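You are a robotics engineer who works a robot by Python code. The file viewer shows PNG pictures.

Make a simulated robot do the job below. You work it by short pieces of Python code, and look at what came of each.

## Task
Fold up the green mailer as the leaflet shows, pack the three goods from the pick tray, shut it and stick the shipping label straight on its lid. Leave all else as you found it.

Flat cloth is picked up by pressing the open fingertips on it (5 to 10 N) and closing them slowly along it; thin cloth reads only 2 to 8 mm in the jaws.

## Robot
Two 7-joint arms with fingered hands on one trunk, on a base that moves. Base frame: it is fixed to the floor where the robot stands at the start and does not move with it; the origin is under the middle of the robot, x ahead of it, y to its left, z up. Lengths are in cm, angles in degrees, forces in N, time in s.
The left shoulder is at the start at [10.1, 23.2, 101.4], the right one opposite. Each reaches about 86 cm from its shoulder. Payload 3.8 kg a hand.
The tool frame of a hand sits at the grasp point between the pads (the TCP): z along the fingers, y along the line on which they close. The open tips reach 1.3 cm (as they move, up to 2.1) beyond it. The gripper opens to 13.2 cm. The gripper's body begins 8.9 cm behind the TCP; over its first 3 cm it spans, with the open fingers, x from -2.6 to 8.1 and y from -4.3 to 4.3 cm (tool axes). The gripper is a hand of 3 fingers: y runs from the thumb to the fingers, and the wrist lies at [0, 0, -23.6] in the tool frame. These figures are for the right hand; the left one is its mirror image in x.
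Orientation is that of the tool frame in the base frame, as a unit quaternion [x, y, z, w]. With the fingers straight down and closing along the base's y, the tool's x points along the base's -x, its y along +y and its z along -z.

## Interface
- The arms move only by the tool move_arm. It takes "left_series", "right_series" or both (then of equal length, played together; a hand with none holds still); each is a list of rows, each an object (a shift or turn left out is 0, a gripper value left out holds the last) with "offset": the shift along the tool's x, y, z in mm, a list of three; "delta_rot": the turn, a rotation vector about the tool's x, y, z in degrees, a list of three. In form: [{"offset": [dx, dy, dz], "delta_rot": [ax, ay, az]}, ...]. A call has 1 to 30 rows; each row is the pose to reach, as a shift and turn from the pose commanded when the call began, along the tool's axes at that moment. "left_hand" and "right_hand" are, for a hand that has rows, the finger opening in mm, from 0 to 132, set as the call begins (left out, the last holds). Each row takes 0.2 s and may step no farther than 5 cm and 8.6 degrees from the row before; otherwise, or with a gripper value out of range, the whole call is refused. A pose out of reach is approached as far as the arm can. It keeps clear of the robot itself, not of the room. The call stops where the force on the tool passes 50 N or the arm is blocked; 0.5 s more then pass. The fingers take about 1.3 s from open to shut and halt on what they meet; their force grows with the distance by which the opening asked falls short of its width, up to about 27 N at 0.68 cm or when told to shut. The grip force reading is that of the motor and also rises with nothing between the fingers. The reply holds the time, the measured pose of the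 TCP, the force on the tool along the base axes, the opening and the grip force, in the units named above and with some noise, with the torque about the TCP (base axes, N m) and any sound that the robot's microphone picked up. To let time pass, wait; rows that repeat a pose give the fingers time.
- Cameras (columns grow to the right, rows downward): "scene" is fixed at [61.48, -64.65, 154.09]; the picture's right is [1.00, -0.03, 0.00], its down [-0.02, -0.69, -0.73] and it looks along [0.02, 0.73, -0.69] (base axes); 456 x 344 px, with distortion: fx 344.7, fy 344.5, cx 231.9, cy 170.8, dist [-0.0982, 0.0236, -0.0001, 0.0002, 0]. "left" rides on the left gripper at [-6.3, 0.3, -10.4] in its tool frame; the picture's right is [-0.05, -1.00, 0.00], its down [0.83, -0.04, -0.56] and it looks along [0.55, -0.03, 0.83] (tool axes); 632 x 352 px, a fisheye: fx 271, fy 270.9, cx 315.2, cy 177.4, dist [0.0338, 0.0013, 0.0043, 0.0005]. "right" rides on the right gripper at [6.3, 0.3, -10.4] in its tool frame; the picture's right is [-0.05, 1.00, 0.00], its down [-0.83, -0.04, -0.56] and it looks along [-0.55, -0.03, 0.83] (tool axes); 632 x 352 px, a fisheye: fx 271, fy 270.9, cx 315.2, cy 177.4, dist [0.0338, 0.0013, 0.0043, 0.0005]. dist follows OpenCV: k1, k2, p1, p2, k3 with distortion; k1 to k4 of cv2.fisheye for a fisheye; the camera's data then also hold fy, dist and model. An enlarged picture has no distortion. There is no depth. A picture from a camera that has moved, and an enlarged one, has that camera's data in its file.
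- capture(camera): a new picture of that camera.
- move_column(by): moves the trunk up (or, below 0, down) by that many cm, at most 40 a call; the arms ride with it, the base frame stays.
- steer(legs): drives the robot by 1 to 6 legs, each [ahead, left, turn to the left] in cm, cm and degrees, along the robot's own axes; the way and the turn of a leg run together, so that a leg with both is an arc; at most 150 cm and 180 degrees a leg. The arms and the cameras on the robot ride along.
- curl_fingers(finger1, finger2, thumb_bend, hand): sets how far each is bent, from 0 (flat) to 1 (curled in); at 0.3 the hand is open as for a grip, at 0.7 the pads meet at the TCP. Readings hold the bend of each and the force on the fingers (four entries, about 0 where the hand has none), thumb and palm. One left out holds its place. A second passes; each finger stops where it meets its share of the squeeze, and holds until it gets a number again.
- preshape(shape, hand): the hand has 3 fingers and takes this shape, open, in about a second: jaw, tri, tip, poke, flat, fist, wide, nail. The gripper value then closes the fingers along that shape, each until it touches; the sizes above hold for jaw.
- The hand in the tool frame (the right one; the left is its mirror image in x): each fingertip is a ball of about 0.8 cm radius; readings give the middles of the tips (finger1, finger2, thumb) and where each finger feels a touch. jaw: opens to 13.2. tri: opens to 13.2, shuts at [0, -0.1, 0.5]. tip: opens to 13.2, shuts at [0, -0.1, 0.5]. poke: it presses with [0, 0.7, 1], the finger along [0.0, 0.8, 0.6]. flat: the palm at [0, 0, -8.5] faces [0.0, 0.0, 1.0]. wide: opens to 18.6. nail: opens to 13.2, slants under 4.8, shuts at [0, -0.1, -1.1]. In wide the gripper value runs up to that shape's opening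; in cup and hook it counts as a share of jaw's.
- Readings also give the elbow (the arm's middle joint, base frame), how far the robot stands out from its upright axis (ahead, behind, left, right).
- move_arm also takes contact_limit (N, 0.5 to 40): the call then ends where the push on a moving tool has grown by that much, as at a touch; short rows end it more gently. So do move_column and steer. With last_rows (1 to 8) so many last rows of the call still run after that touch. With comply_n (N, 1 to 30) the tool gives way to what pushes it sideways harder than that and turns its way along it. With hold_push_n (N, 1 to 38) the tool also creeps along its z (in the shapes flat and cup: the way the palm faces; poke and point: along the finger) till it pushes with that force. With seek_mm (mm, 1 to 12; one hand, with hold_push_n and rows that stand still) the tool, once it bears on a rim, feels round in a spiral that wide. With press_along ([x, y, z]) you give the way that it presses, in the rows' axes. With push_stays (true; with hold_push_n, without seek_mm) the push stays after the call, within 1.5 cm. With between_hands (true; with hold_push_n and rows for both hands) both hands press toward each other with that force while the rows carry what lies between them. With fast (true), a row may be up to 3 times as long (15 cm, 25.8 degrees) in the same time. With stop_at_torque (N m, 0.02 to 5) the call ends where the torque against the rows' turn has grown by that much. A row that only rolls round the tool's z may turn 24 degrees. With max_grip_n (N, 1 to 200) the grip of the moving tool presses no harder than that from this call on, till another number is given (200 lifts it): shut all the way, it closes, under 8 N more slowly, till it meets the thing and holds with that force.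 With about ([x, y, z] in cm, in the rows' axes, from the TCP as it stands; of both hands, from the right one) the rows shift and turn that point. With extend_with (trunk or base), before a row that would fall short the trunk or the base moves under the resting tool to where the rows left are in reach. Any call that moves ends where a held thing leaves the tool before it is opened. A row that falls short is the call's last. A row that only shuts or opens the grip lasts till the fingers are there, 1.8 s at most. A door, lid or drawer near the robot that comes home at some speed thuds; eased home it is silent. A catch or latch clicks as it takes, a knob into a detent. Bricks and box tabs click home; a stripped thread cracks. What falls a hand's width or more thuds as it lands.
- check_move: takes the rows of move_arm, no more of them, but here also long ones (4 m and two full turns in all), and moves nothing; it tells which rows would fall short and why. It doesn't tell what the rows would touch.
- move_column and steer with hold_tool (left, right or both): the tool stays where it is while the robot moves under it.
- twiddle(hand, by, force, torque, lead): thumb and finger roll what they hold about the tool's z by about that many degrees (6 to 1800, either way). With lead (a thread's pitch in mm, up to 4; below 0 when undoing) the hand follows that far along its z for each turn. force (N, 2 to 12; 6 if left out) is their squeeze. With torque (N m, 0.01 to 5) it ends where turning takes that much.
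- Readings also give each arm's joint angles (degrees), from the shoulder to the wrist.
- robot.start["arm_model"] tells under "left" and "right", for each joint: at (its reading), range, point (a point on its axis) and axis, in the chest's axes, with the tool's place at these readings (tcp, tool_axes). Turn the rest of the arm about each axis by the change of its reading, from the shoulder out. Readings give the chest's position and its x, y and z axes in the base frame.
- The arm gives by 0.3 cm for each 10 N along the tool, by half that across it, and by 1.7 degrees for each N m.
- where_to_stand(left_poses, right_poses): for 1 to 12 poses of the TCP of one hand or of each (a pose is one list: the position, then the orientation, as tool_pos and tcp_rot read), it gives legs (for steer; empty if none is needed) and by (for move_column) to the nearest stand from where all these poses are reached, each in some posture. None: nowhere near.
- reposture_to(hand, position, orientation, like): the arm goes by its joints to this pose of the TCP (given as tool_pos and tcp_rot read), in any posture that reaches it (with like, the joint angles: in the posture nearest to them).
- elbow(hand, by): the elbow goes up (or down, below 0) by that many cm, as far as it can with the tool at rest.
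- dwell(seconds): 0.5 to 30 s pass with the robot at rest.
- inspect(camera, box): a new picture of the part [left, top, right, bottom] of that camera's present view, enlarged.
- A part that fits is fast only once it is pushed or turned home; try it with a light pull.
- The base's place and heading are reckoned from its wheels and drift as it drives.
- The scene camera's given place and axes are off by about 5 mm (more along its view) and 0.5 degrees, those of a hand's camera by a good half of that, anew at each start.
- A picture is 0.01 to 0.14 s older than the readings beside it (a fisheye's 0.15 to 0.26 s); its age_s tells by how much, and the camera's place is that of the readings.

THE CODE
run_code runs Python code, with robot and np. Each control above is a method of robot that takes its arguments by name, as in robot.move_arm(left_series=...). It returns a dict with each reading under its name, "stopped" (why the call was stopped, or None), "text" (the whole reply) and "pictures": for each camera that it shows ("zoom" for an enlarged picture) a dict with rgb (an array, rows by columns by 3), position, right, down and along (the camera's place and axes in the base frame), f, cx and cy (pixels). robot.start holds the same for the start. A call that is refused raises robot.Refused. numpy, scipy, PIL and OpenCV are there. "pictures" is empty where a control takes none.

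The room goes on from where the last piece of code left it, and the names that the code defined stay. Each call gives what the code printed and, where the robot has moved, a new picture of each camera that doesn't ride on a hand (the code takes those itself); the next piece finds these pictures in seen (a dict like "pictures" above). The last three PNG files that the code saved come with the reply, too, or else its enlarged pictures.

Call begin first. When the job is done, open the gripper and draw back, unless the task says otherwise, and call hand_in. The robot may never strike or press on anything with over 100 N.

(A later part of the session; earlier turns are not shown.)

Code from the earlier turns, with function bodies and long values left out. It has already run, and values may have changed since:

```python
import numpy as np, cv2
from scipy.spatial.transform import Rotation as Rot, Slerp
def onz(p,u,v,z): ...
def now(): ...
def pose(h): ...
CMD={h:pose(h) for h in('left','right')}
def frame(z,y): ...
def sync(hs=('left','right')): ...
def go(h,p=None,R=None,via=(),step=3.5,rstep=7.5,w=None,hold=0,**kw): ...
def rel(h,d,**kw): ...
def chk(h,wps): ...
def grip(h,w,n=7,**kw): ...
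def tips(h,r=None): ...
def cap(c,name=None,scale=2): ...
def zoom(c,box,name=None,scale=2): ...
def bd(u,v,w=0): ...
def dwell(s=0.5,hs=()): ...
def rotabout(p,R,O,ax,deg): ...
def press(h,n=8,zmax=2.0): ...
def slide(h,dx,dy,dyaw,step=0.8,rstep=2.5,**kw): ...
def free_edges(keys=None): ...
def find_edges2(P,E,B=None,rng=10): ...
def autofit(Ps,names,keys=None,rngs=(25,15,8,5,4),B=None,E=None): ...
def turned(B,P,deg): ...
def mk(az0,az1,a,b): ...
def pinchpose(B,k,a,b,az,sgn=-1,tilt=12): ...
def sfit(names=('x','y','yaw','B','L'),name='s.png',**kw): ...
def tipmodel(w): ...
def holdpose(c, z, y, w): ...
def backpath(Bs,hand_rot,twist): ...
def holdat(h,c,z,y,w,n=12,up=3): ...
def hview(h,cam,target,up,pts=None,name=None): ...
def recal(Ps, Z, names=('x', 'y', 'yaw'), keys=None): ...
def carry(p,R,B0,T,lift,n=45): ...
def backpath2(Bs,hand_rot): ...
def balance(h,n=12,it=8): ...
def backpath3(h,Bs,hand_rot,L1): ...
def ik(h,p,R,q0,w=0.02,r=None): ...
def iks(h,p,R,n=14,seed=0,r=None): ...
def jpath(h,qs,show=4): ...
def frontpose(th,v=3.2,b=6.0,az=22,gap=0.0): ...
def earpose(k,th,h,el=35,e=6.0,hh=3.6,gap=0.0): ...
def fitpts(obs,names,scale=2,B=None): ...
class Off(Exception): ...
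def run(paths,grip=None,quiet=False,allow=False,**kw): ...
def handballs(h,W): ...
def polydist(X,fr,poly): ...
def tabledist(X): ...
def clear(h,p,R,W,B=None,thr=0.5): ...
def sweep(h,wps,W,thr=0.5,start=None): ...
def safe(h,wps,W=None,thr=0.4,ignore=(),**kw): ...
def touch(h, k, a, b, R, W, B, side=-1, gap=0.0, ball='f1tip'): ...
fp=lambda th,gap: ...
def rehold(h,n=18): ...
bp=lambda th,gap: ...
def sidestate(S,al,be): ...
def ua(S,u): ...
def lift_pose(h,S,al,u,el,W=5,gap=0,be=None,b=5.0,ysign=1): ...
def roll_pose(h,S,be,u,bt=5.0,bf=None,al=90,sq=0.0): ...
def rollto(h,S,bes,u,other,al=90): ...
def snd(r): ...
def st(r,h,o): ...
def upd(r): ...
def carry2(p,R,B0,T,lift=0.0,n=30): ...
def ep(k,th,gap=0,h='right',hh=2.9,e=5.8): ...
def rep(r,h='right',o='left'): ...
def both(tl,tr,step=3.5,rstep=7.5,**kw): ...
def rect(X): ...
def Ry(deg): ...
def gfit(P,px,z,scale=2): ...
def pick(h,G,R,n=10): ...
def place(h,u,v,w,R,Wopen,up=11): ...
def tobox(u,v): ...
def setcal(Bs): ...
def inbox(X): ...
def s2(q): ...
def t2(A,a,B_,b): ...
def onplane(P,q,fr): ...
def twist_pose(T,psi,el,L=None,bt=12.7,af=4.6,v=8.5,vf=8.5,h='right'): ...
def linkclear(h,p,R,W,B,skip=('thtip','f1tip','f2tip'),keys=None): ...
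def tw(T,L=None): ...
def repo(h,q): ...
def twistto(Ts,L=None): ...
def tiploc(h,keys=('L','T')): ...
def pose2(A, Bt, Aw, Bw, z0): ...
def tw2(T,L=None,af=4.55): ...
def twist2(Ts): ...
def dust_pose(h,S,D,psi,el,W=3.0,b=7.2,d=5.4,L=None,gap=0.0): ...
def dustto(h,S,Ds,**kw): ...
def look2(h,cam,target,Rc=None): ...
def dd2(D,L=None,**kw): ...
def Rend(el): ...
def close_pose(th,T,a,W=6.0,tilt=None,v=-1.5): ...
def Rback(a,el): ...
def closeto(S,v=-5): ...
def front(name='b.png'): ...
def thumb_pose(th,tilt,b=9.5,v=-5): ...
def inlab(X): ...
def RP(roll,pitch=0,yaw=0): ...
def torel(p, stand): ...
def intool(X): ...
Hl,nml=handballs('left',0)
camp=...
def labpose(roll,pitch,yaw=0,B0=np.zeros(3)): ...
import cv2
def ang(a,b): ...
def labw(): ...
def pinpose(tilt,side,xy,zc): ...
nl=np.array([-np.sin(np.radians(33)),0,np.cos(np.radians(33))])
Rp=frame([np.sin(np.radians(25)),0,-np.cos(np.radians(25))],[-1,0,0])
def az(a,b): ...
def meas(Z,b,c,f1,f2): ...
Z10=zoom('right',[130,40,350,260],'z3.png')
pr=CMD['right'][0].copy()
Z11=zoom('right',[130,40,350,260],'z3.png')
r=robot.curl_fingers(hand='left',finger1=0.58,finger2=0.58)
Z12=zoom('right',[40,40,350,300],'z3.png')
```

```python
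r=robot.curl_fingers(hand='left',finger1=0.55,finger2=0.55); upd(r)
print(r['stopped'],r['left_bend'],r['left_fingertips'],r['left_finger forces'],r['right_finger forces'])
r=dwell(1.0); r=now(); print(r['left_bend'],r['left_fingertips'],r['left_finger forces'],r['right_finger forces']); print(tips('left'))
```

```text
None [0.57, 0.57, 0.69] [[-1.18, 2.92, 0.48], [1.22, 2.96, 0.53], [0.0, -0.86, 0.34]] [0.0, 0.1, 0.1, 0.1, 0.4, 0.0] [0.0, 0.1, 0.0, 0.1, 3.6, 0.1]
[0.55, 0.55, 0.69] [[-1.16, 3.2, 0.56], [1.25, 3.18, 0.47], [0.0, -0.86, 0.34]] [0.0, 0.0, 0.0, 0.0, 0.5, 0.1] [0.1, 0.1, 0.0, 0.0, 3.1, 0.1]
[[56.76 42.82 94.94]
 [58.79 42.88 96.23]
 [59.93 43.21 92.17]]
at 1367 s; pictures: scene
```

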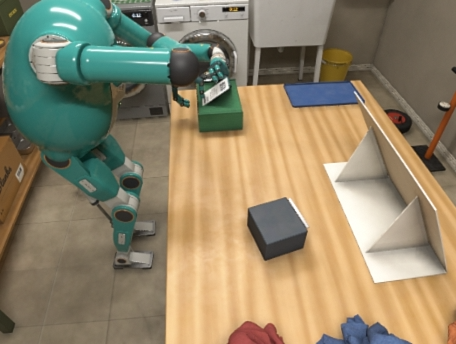

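```python
pl,Rl=CMD['left']; TT=np.array([0,-0.86,0.34]); c0=Rl.apply(TT)+pl; E=np.array([51.55,42.65,87.3])
Hth=np.array([Hl[i] for i,n in enumerate(nml) if n[:2] in('th','bo','wr')]); Hf,nf=handballs('left',4.8); Hf=np.array([Hf[i] for i,n in enumerate(nf) if n[0]=='f'])
def lidz(x): return 87.3+(x-51.5)*0.035
def lowpose(dphi,dth,ds=0):
    Q=Rot.from_euler('z',-0.6,degrees=True); ax=Q.apply([0,1,0]); a0=np.array([np.cos(np.radians(33)),0,np.sin(np.radians(33))])
    Rr=Rot.from_rotvec(a0*np.radians(dth))*Rl; c=c0+a0*ds+np.array([0,0.85*np.radians(dth),0])
    c,Rr=rotabout(c,Rr,E,ax,dphi); return c-Rr.apply(TT),Rr
LOW=[(0,0,0),(1.5,5,0),(5,12,0),(9,19,0),(13,26,0),(17,33,0)]
Hr,nmr=handballs('right',4.5); prr,Rrr=pose('right'); XR=Rrr.apply(Hr[:,:3])+prr
for a in LOW:
    p_,R_=lowpose(*a); X=R_.apply(Hth[:,:3])+p_; cl=(X[:,2]-Hth[:,3]-lidz(X[:,0])); Xc=R_.apply(camp[:,:3])+p_
    ph=np.radians(33-a[0]); n_=np.array([-np.sin(ph),0,np.cos(ph)]); XF=R_.apply(Hf[:,:3])+p_
    under=((X-E)@n_+Hth[:,3])[:6]
    allL=np.r_[np.c_[X,Hth[:,3]],np.c_[XF,Hf[:,3]],np.c_[Xc,camp[:,3]]]; D=np.linalg.norm(allL[:,None,:3]-XR[None],axis=2)-allL[:,3:4]-Hr[:,3][None]
    print(a,(R_.apply(TT)+p_).round(2),'z',R_.apply([0,0,1]).round(2),'lid',cl.min().round(2),'cam',(Xc[:,2].min()-87.9).round(1),'fingers',((XF-E)@n_-Hf[:,3])[:8].min().round(1),'under',under.round(2),'R',D.min().round(1))
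chk('left',[lowpose(*a) for a in LOW[1:]]);
```

```text
(0, 0, 0) [60.08 43.2  92.14] z [ 0.01 -1.   -0.05] lid 0.51 cam 0.4 fingers 2.6 under [ 0.3  -0.15 -0.6  -1.05 -1.41 -1.78] R 2.5
(1.5, 5, 0) [60.2  43.27 91.91] z [ 0.06 -0.99 -0.12] lid 0.61 cam 1.3 fingers 2.5 under [ 0.29 -0.1  -0.49 -0.88 -1.2  -1.52] R 2.6
(5, 12, 0) [60.47 43.37 91.38] z [ 0.1  -0.97 -0.23] lid 0.54 cam 2.6 fingers 2.4 under [ 0.29 -0.02 -0.33 -0.63 -0.87 -1.11] R 2.9
(9, 19, 0) [60.73 43.47 90.75] z [ 0.14 -0.93 -0.35] lid 0.45 cam 3.7 fingers 2.3 under [ 0.28  0.06 -0.15 -0.37 -0.53 -0.69] R 3.3
(13, 26, 0) [60.95 43.58 90.1 ] z [ 0.15 -0.88 -0.46] lid 0.41 cam 4.7 fingers 2.0 under [ 0.27  0.15  0.03 -0.1  -0.17 -0.25] R 3.7
(17, 33, 0) [61.12 43.68 89.44] z [ 0.14 -0.81 -0.57] lid 0.41 cam 5.6 fingers 1.8 under [0.27 0.24 0.21 0.19 0.2  0.21] R 4.1
every row is in reach
left fingertips at the last pose, as now bent (base frame): [[59.0, 41.2, 92.2], [61.3, 41.1, 92.8], [61.0, 43.7, 89.4]]
at 1367 s; pictures: scene
```

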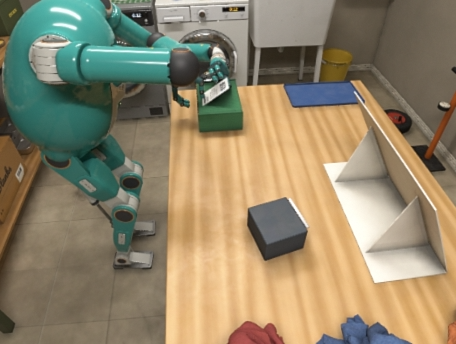

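```python
r=run({'right':[CMD['right']]*4},hold_push_n=2,push_stays=True,quiet=True); print(r['stopped'],r['right_finger forces'],tips('right')[2].round(2))
for a in [(1.5,5,0),(5,12,0),(9,19,0),(13.5,28,0)]:
    r=go('left',*lowpose(*a),step=0.2,rstep=1.5,hold=1,quiet=True)
    print(a,r['stopped'],r['left_finger forces'],r['left_force'],'R',r['right_finger forces'][4],tips('right')[2].round(2))
    if r['left_finger forces'][4]>1.5: break
Z13=zoom('right',[40,40,350,300],'z3.png')
```

```text
NOTE> right_still pressing with: 2
None [0.1, 0.0, 0.0, 0.0, 1.4, 0.0] [51.85 43.   88.94]
  NOTE> right_still pressing with: 2
(1.5, 5, 0) None [0.0, 0.0, 0.1, 0.0, 0.2, 0.1] [0.3, 0.0, -0.1] R 2.2 [51.86 43.27 88.77]
  NOTE> right_still pressing with: 2
(5, 12, 0) None [0.0, 0.0, 0.0, 0.0, 0.3, 0.1] [-0.4, 0.0, -0.4] R 2.6 [51.95 43.3  88.76]
  NOTE> right_still pressing with: 2
(9, 19, 0) None [0.0, 0.0, 0.0, 0.1, 0.1, 0.1] [0.3, -0.4, 0.0] R 1.5 [52.06 43.19 88.77]
  NOTE> right_still pressing with: 2
(13.5, 28, 0) None [0.1, 0.1, 0.0, 0.0, 0.2, 0.0] [-0.2, -0.1, -0.8] R 2.7 [51.98 43.13 88.63]
at 1375 s; pictures: scene, z3.png
```

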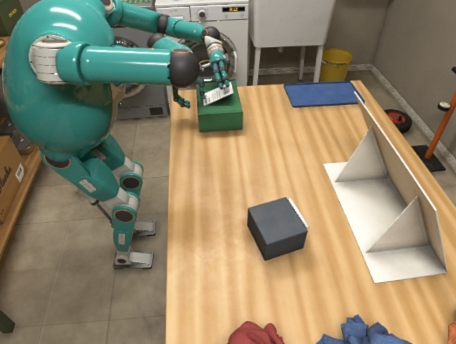

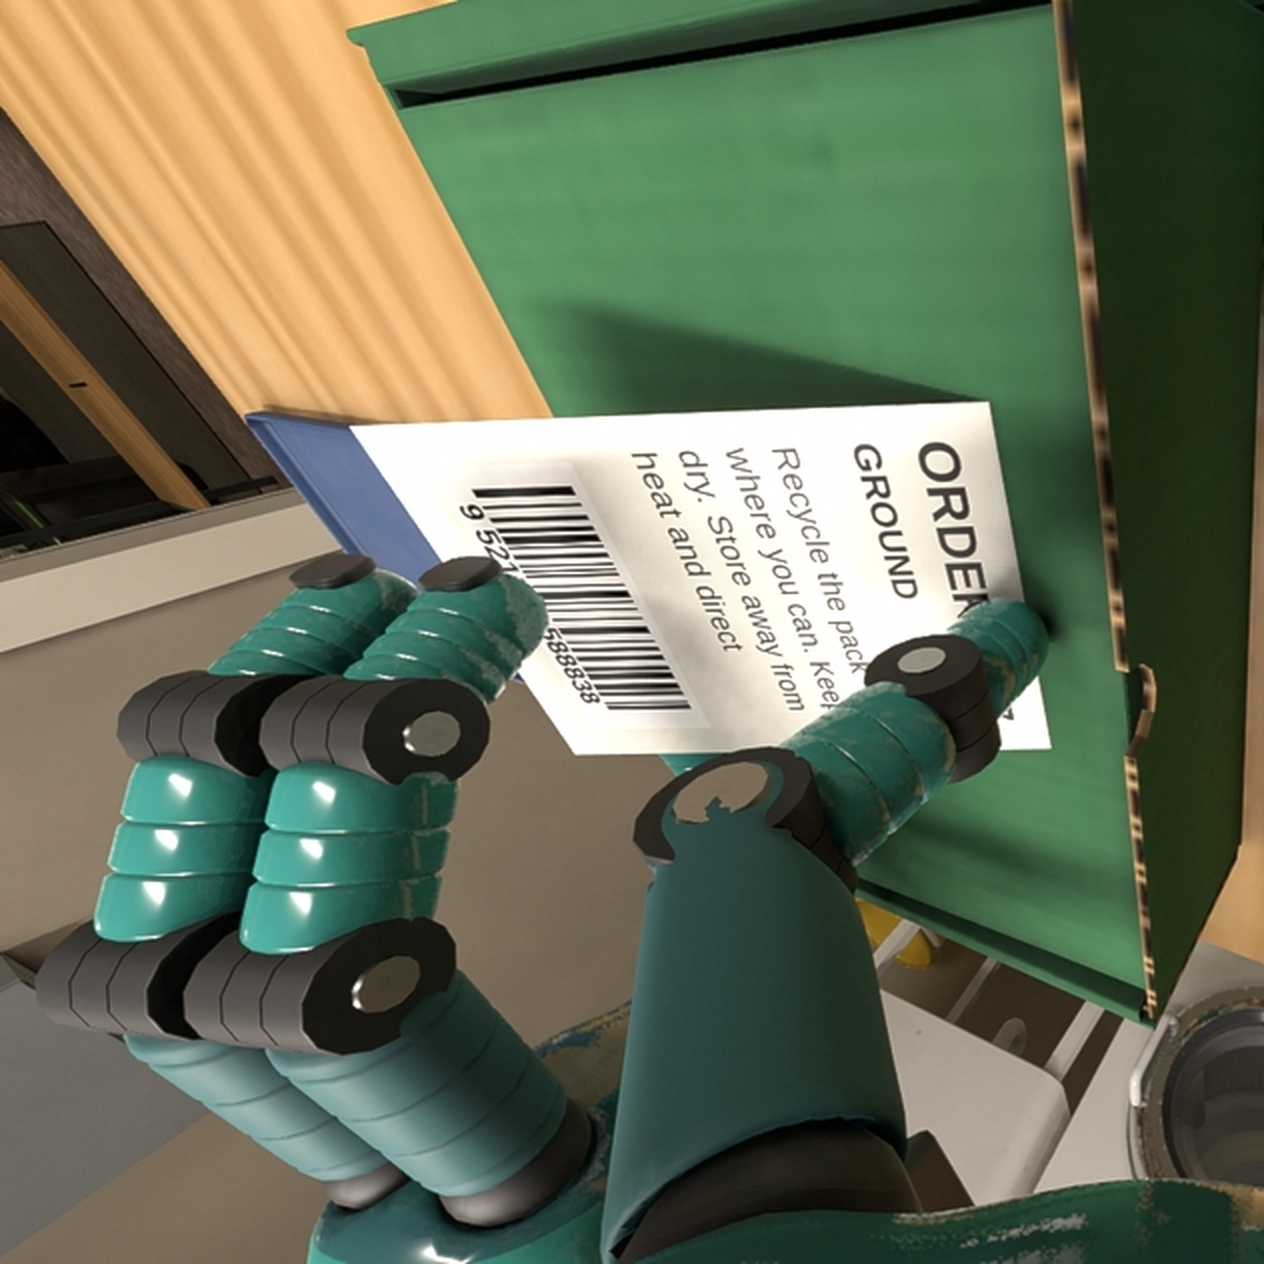

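```python
meas(Z12,(1013,396),(1067,741),(1057,0),(1146,1000))
meas(Z13,(989,402),(1050,748),(1053,0),(1148,1010)); print('notch',[onz(Z13,*s2(px),87.3).round(2) for px in[(1116,668),(1126,757)]])
r=now(); print(tips('right')[2],r['right_touch'],r['left_touch'],tips('left')[2]); p_,R_=pose('right'); print(R_.apply(r['right_touch'][2])+p_)
```

```text
[51.55 38.9  87.33] [51.61 46.39 87.33] 89.57 wall 89.14
[51.74 38.96 87.33] [51.83 46.45 87.33] 89.29 wall 89.1
notch [array([49.88, 43.81, 87.3 ]), array([49.87, 46.09, 87.3 ])]
Traceback (most recent call last):
  File "code246", line 3, in <module>
    r=now(); print(tips('right')[2],r['right_touch'],r['left_touch'],tips('left')[2]); p_,R_=pose('right'); print(R_.apply(r['right_touch'][2])+p_)
                                                     ~^^^^^^^^^^^^^^
KeyError: 'left_touch'
at 1375 s; pictures: none, as the robot has not moved
```

```python
for d in (1.5,1.0,1.0,1.0):
    r=rel('left',[d,0,0.03*d],step=0.15,hold=1,quiet=True)
    print(tips('left')[2].round(2),r['left_finger forces'][4],'R',r['right_finger forces'][4],tips('right')[2].round(2),r['stopped'])
Z14=zoom('right',[40,40,350,300],'z3.png'); L14=cap('left','l.png')
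```

```text
NOTE> right_still pressing with: 2
[62.13 43.64 90.18] 0.1 R 1.2 [52.01 43.21 88.47] None
  NOTE> right_still pressing with: 2
[63.32 43.66 90.2 ] 0.1 R 0.0 [52.04 43.2  88.46] None
  NOTE> right_still pressing with: 2
[64.24 43.52 90.14] 0.0 R 0.1 [52.02 43.17 88.33] None
  NOTE> right_still pressing with: 2
[65.18 43.71 90.27] 0.1 R 2.1 [52.06 43.16 88.18] None
at 1384 s; pictures: scene, z3.png, l.png
```

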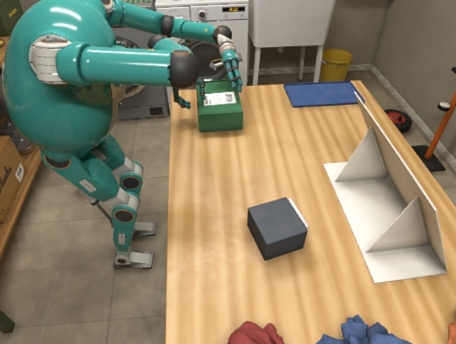

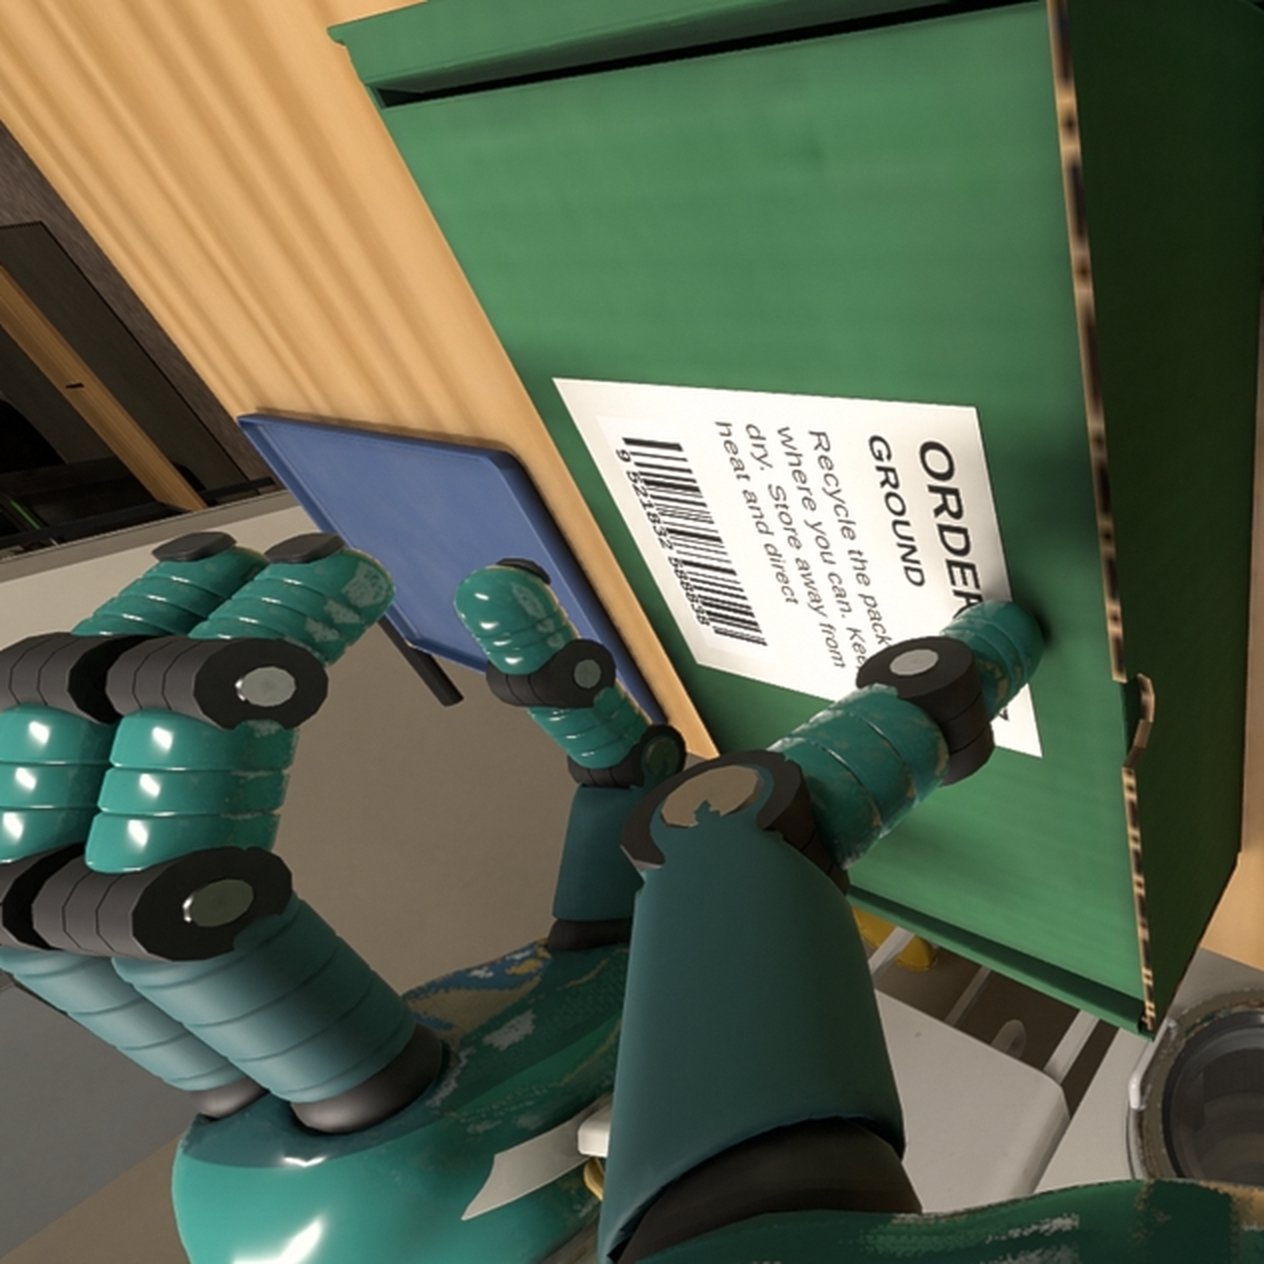

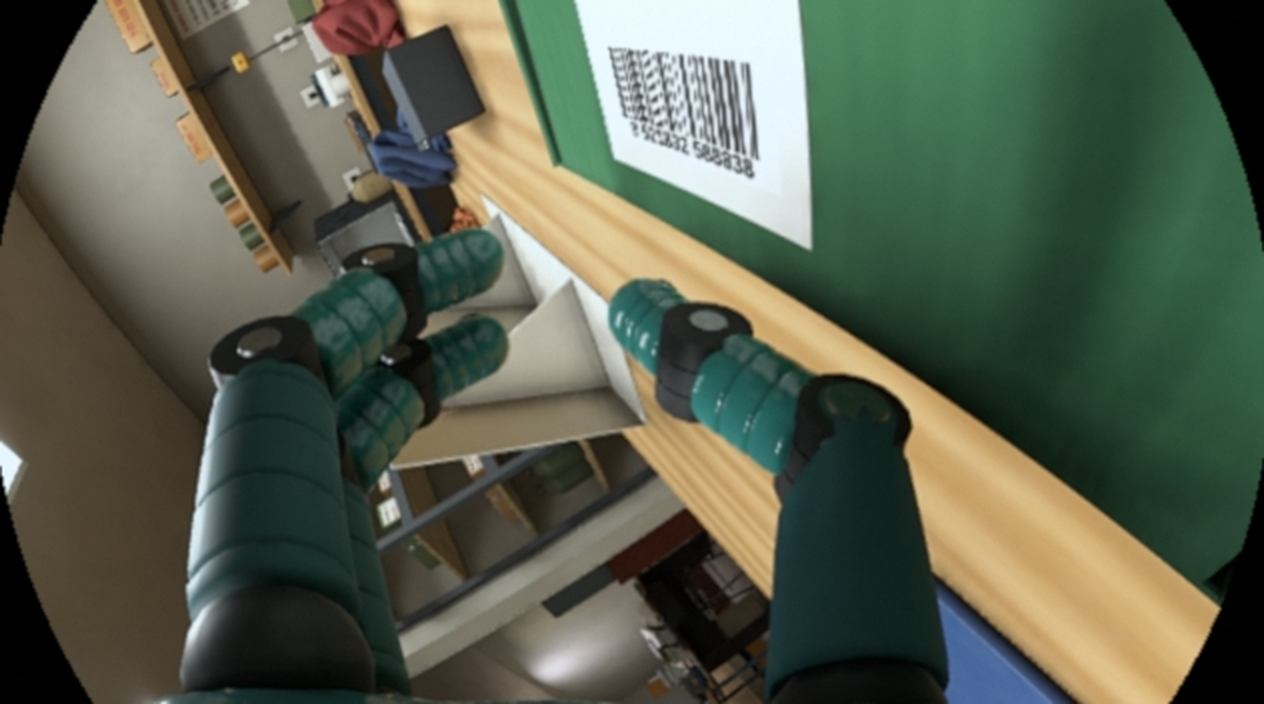

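```python
meas(Z14,(975,407),(1042,757),(1046,0),(1146,1020))
sync()
r=rel('right',[-0.3,0,1.5],step=0.4,quiet=True)
r=rel('left',[1,3,6],step=1.5,quiet=True); r=rel('left',[0,14,5],step=3)
r=rel('right',[0,0,7],step=2,quiet=True)
p,R=look2('right',np.array([57,37,113.]),[57.4,44.5,87.5],Rc=frame([0,-0.3,-1],[-1,0,0])); X=R.apply(handballs('right',12.5)[0][:,:3])+p; print(p,X.min(0),X.max(0))
r=go('right',p,R,w=125)
V15=cap('right','r.png'); Z15=zoom('right',[195,55,435,295],'z3.png')
```

```text
[51.99 38.81 87.33] [52.04 46.24 87.33] 89.63 wall 89.14
l p [ 65.98  60.42 102.24] z [ 0.15 -0.86 -0.49] y [-0.29 -0.51  0.81] F [0.2, 0.4, -0.6] w 2.71 g 0.0
   elb [35.95, 92.0, 105.77] q [58.5, 64.1, -23.7, 88.9, -60.1, 67.2, 103.8]
[ 57.12  39.91 101.19] [ 50.05  36.99 100.5 ] [ 64.33  46.94 123.72]
r p [ 57.33  40.01 100.89] z [-0.02 -0.3  -0.95] y [-1.    0.01  0.02] F [-0.3, -0.7, -0.4] w 12.39 g 0.1
   elb [45.9, 19.79, 124.41] q [118.9, 31.4, -82.3, 81.1, -78.6, 103.7, 72.5]
at 1390 s; pictures: scene, r.png, z3.png
```

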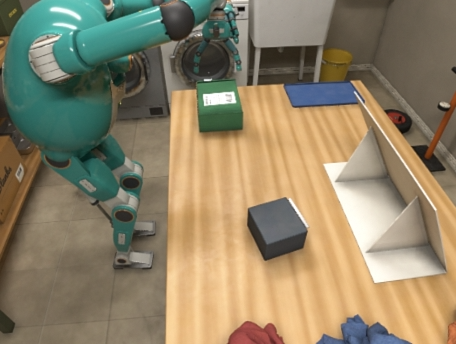

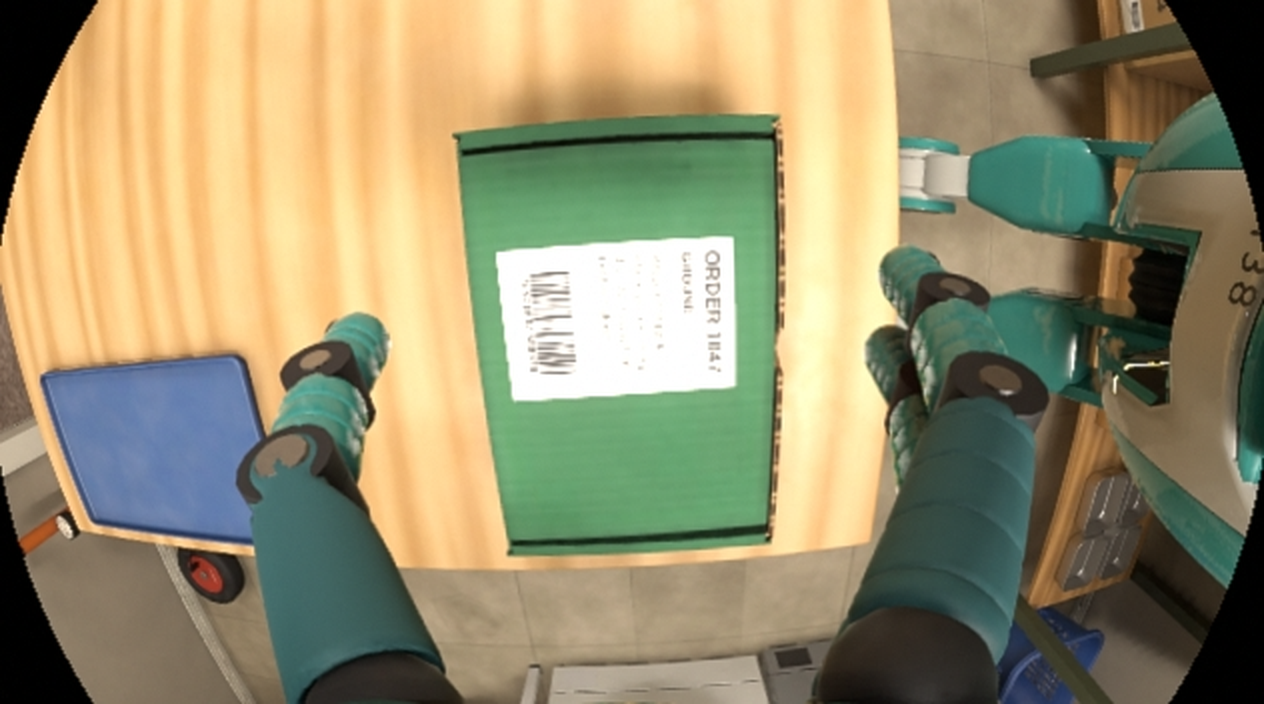

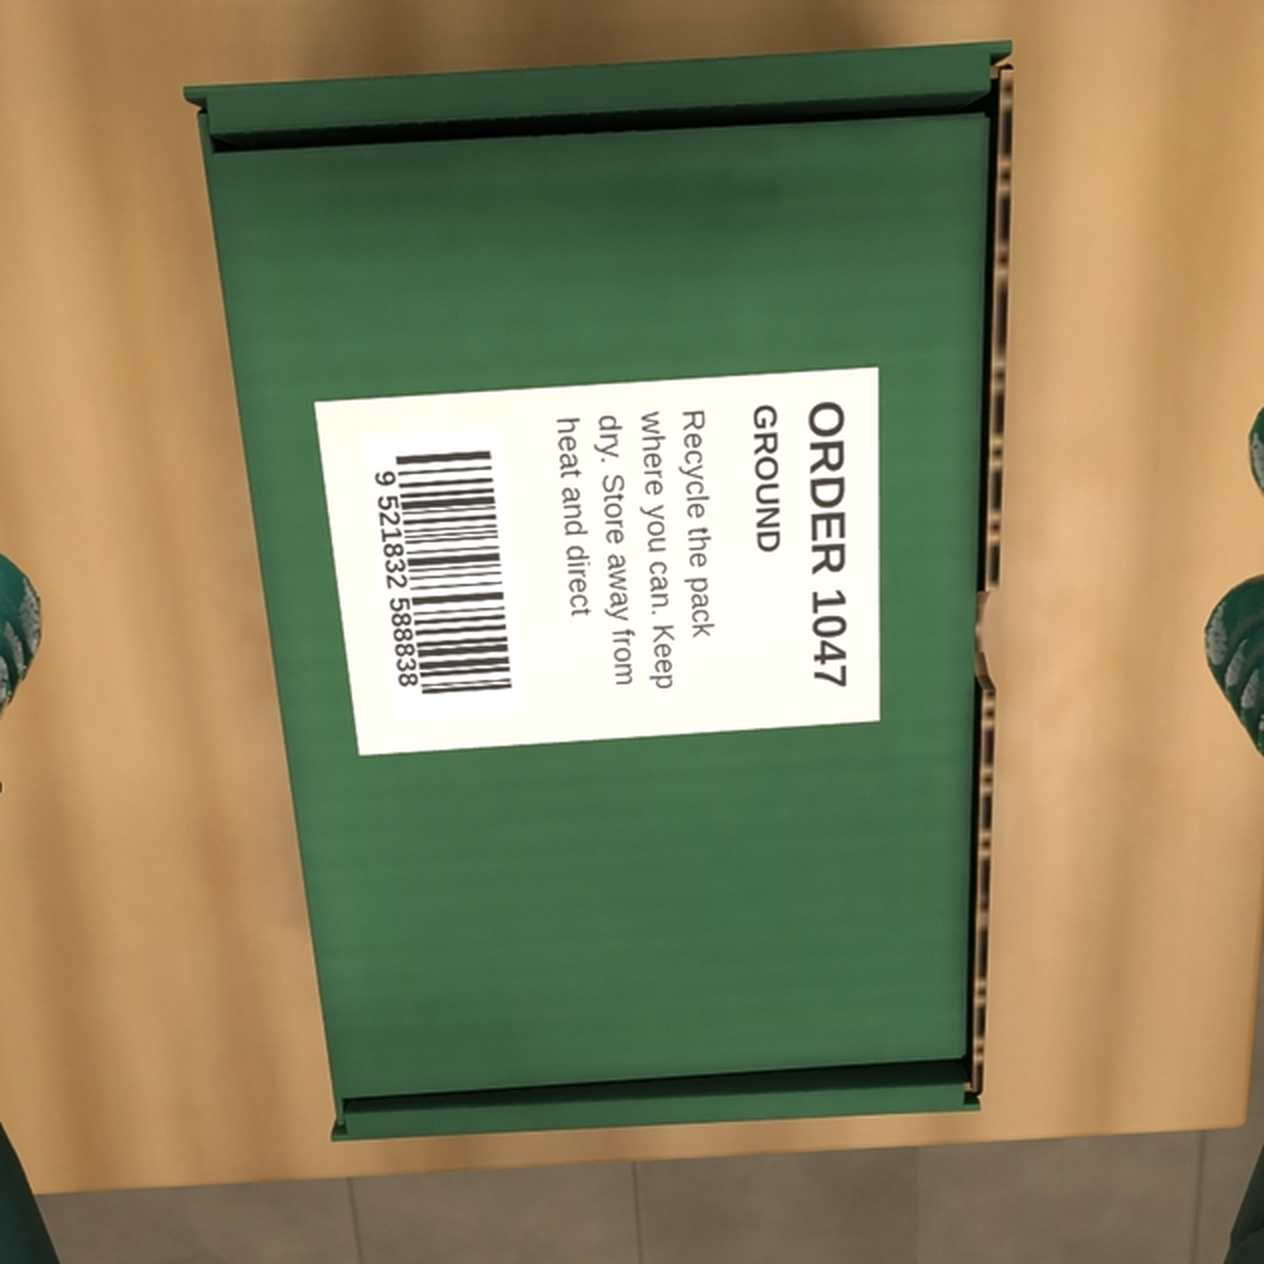

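```python
def labcheck(lid,lab):
    Hm=cv2.getPerspectiveTransform(np.float32(lid),np.float32([(-7.5,10.5),(7.5,10.5),(7.5,-10.5),(-7.5,-10.5)]))
    q=cv2.perspectiveTransform(np.float32([lab]),Hm)[0]; d=(q[1]-q[0])+(q[2]-q[3])
    print(q.round(2),'centre (u,v)',q.mean(0).round(2),'skew',round(float(np.degrees(np.arctan2(d[1],d[0]))),2))
labcheck([(206,153),(987,113),(966,1058),(338,1100)],[(315,402),(878,367),(880,720),(359,755)])
LW=np.array([onz(Z15,*s2(px),z) for px,z in [((315,402),87.65),((878,367),87.3),((880,720),87.3),((359,755),87.65)]]); print(LW.round(2),LW.mean(0))
```

```text
[[-6.02  5.74]
 [ 5.38  5.82]
 [ 5.43 -1.78]
 [-6.01 -1.86]] centre (u,v) [-0.31  1.98] skew 0.37
[[63.49 38.64 87.65]
 [52.18 38.72 87.3 ]
 [52.21 46.27 87.3 ]
 [63.57 46.21 87.65]] [57.86 42.46 87.47]
at 1390 s; pictures: none, as the robot has not moved
```

```python
RD=frame([0,0,-1],[-1,0,0]); LCn=LW.mean(0)
r=go('right',[LCn[0],LCn[1],92],RD,w=2,hold=6)
r=go('right',[LCn[0],LCn[1],89.6],RD,step=0.8,quiet=True); print(tips('right').round(2))
r=press('right',9); r=dwell(1.5); print(r['right_force'],r.get('sound'),tips('right').round(2)); print([l for l in r['text'].split('\n') if 'sound' in l or 'heard' in l])
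r=rel('right',[0,0,1.5],step=0.5,quiet=True)
V16=cap('right','r.png')
```

```text
r p [57.83 42.6  92.  ] z [ 0. -0. -1.] y [-1.    0.01 -0.  ] F [-0.2, -0.2, 0.1] w 7.47 g 0.1
   elb [46.48, 15.14, 118.21] q [106.5, 36.1, -80.1, 89.0, -85.4, 84.2, 73.4]
[[55.07 41.46 89.13]
 [55.35 43.85 89.11]
 [61.18 42.59 89.19]]
  NOTE> stopped in row 6 (right hand): the force on the tool changed by as much as was asked; the commanded pose now lies on the row's line, as far along as the tool got
r p [57.92 42.35 88.9 ] z [ 0. -0. -1.] y [-1.    0.01 -0.  ] F [0.5, -0.2, -0.1] w 0.0 g 27.1
   elb [46.53, 15.19, 116.73] q [103.9, 35.3, -81.6, 88.7, -87.9, 81.9, 73.4]
[0.0, 0.1, 0.1, 0.1, 0.1, 0.1]
[0.3, 0.3, 0.2] None [[57.9  41.11 88.71]
 [57.92 43.55 88.72]
 [58.13 42.35 88.79]]
[]
at 1399 s; pictures: scene, r.png
```

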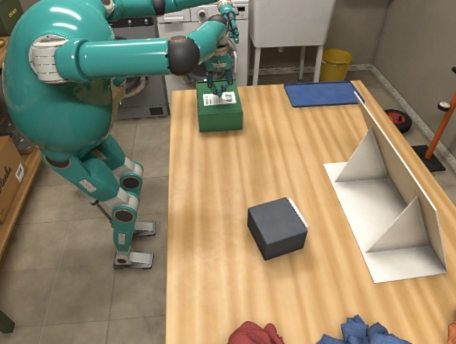

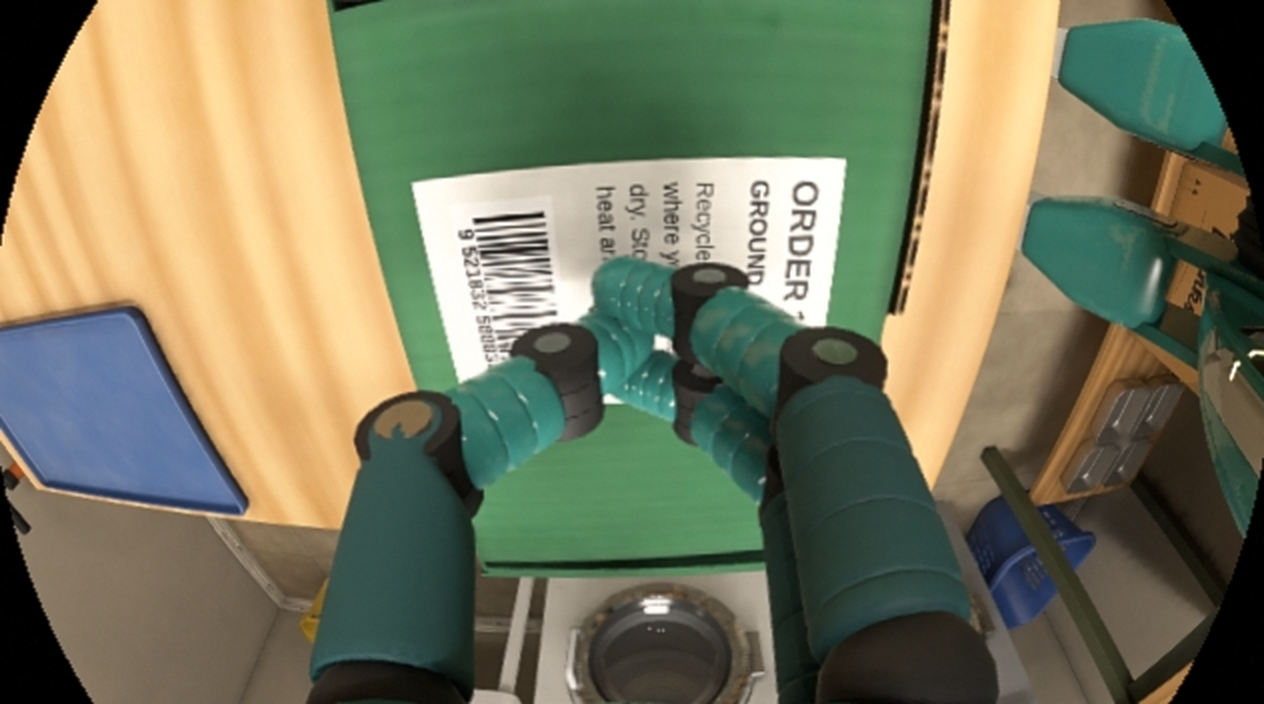

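```python
r=rel('right',[0,0,2],step=1,quiet=True)
r=grip('right',15,n=10,max_grip_n=200,quiet=True); print(r['right_width'],r['right_fingertips'],r['right_grip_force'])
Z16=zoom('right',[140,0,500,330],'z3.png')
```

```text
1.41 [[1.19, 1.47, 0.52], [-1.2, 1.51, 0.47], [-0.01, -1.64, 0.44]] 0.0
at 1403 s; pictures: scene, z3.png
```

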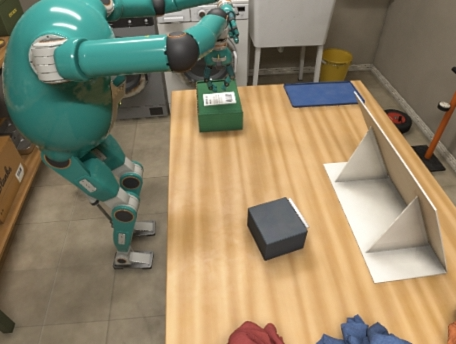

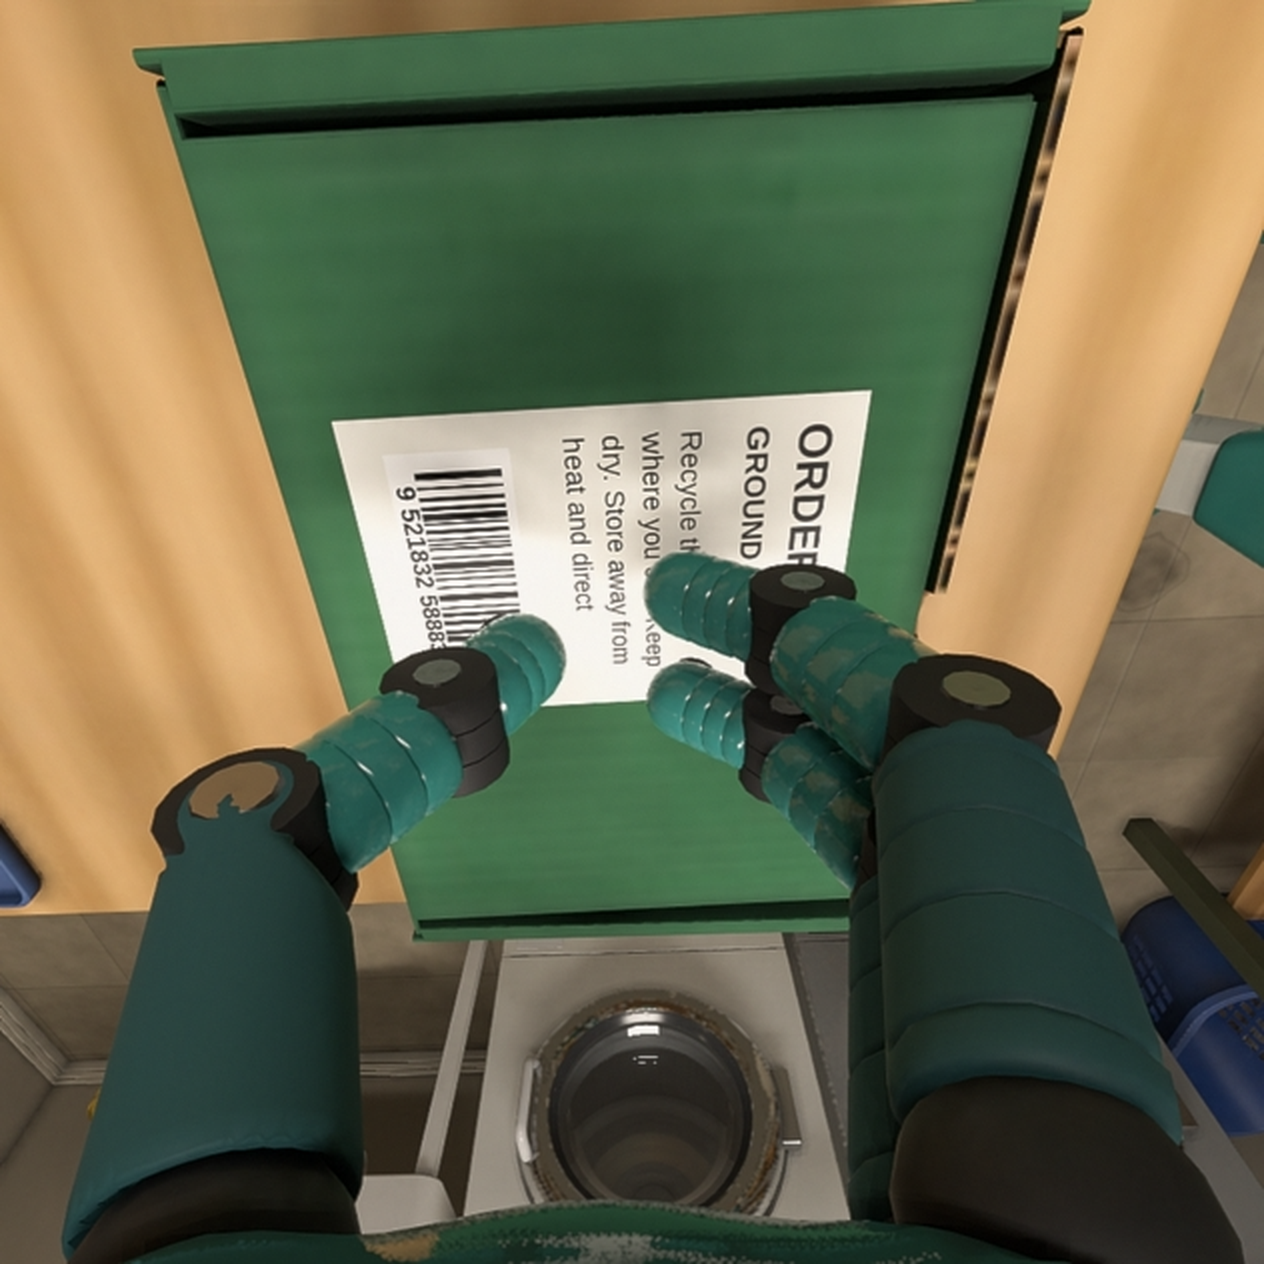

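```python
print([onz(Z16,*s2(px),z).round(2) for px,z in [((332,421),87.65),((871,390),87.3),((175,139),87.75),((1034,96),87.25)]])
def pressat(x,y,n=9,rows=9):
    go('right',[x,y,90.0],RD,step=1.5,quiet=True)
    r=rel('right',[0,0,-2],step=0.12,contact_limit=2.5,quiet=True)
    if not r['stopped']: print('no contact'); return r
    r=run({'right':[CMD['right']]*rows},hold_push_n=n,quiet=True)
    print((round(x,1),round(y,1)),'z',pose('right')[0][2].round(2),'F',r['right_force'],r['right_finger forces'],r['stopped'],[l for l in r['text'].split('\n') if 'sound' in l.lower() or 'click' in l.lower()])
    go('right',[x,y,90.0],RD,step=0.5,quiet=True); return r
r=pressat(LCn[0],LCn[1])
V17=cap('right','r.png')
```

```text
[array([63.36, 38.76, 87.65]), array([52.  , 38.84, 87.3 ]), array([64.73, 34.  , 87.75]), array([49.91, 34.21, 87.25])]
  NOTE> stopped in row 10 (right hand): the force on the tool changed by as much as was asked; the commanded pose now lies on the row's line, as far along as the tool got
(np.float64(57.9), np.float64(42.5)) z 89.07 F [0.1, -1.4, 8.0] [0.0, 0.0, 0.0, 0.0, 7.9, 0.1] None []
at 1409 s; pictures: scene, r.png
```

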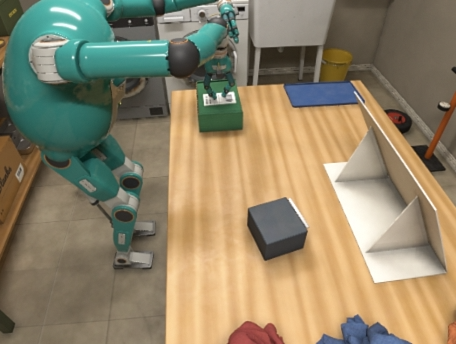

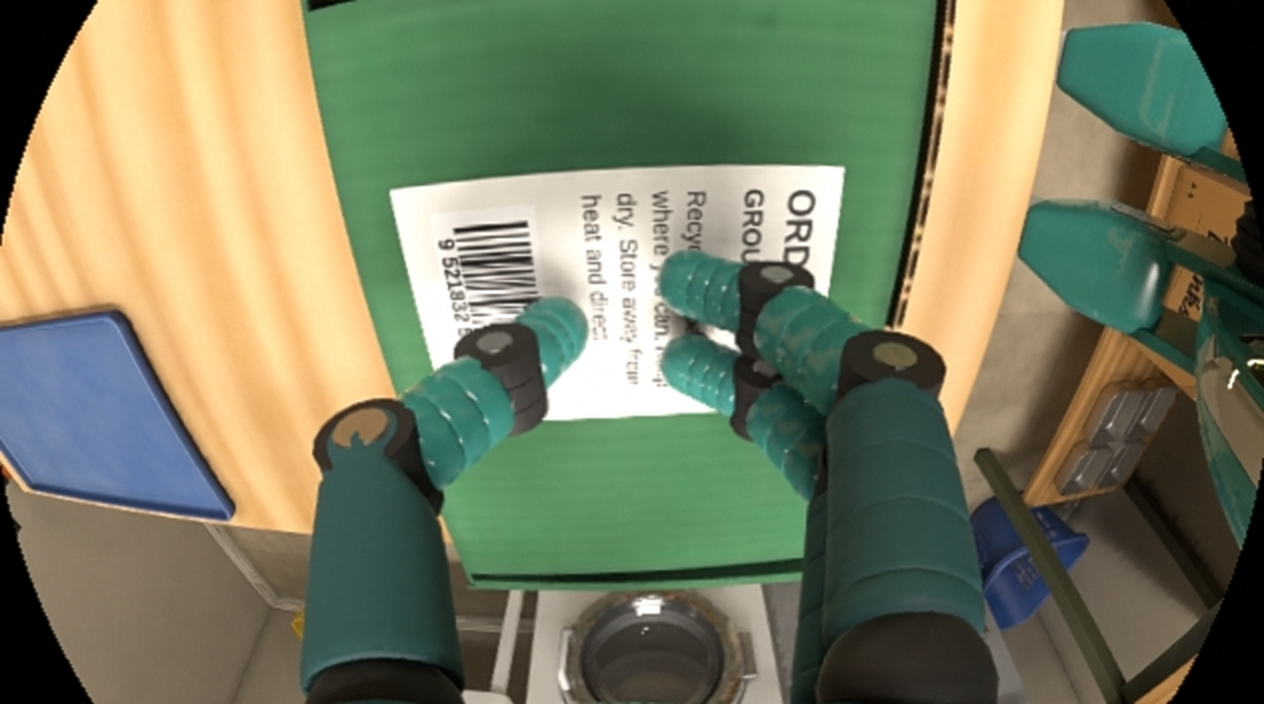

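```python
RD2=frame([-0.17,0,-1],[-1,0,0]); th=RD2.apply([0,-1.62,0.44])
def pressth(x,y,n=10,rows=10):
    top=np.array([x,y,lidz(x)+1.9])-th
    go('right',top,RD2,step=1.5,quiet=True)
    r=rel('right',[0,0,-1.8],step=0.12,contact_limit=2.5,quiet=True)
    if not r['stopped']: print('no contact'); return r
    r=run({'right':[CMD['right']]*rows},hold_push_n=n,quiet=True)
    print(tips('right')[2].round(2),'F',r['right_force'],r['right_finger forces'],r['stopped'],[l for l in r['text'].split('\n') if 'sound' in l.lower() or 'click' in l.lower()])
    go('right',top,RD2,step=0.5,quiet=True); return r
import io,contextlib
buf=io.StringIO()
with contextlib.redirect_stdout(buf):
    for dx,dy in [(0,0),(4.4,0),(4.4,2.6),(0,2.6),(-4.4,2.6),(-4.4,0),(-4.4,-2.6),(0,-2.6),(4.4,-2.6)]:
        pressth(57.78+dx,42.52+dy)
print('\n'.join(l for l in buf.getvalue().split('\n') if 'stopped in row' not in l))
r=rel('right',[0,0,4],step=1.5,quiet=True)
p,R=look2('right',np.array([57,37,113.]),[57.4,44.5,87.5],Rc=frame([0,-0.3,-1],[-1,0,0]))
r=go('right',p,R,w=125,hold=5); Z18=zoom('right',[195,55,435,295],'z3.png')
```

```text
[57.72 42.48 88.64] F [1.0, -1.1, 12.1] [0.0, 0.1, 0.0, 0.0, 11.5, 0.0] None []
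OFF right 0.55 0.8
[62.12 42.46 88.75] F [1.0, -0.1, 11.7] [0.0, 0.1, 0.0, 0.0, 11.2, 0.1] None []
OFF right 0.61 0.5
[62.13 45.28 88.81] F [1.4, -1.3, 9.9] [0.1, 0.0, 0.0, 0.0, 10.0, 0.0] None []
[57.71 45.08 88.6 ] F [1.8, -1.0, 10.9] [0.0, 0.0, 0.1, 0.0, 10.3, 0.0] None []
[53.29 45.28 88.51] F [0.8, 0.9, 9.2] [0.1, 0.1, 0.1, 0.1, 9.3, 0.0] None []
[53.22 42.64 88.53] F [1.2, 0.6, 10.3] [0.0, 0.0, 0.1, 0.0, 10.4, 0.1] None []
[53.38 39.81 88.49] F [0.0, 0.5, 11.0] [0.0, 0.0, 0.0, 0.0, 10.6, 0.0] None []
OFF right 0.59 0.6
[57.55 39.86 88.63] F [1.7, -1.3, 10.5] [0.1, 0.0, 0.0, 0.0, 9.8, 0.0] None []
OFF right 0.71 0.7
[61.96 39.96 88.73] F [1.3, -1.2, 10.0] [0.0, 0.1, 0.0, 0.0, 9.8, 0.1] None []
OFF right 0.63 0.4

r p [ 57.05  39.78 101.34] z [-0.03 -0.3  -0.95] y [-1.    0.01  0.02] F [0.3, -0.2, 0.3] w 12.35 g 0.1
   elb [45.7, 19.31, 125.43] q [119.7, 32.1, -83.8, 81.8, -77.1, 102.6, 72.0]
at 1462 s; pictures: scene, z3.png
```

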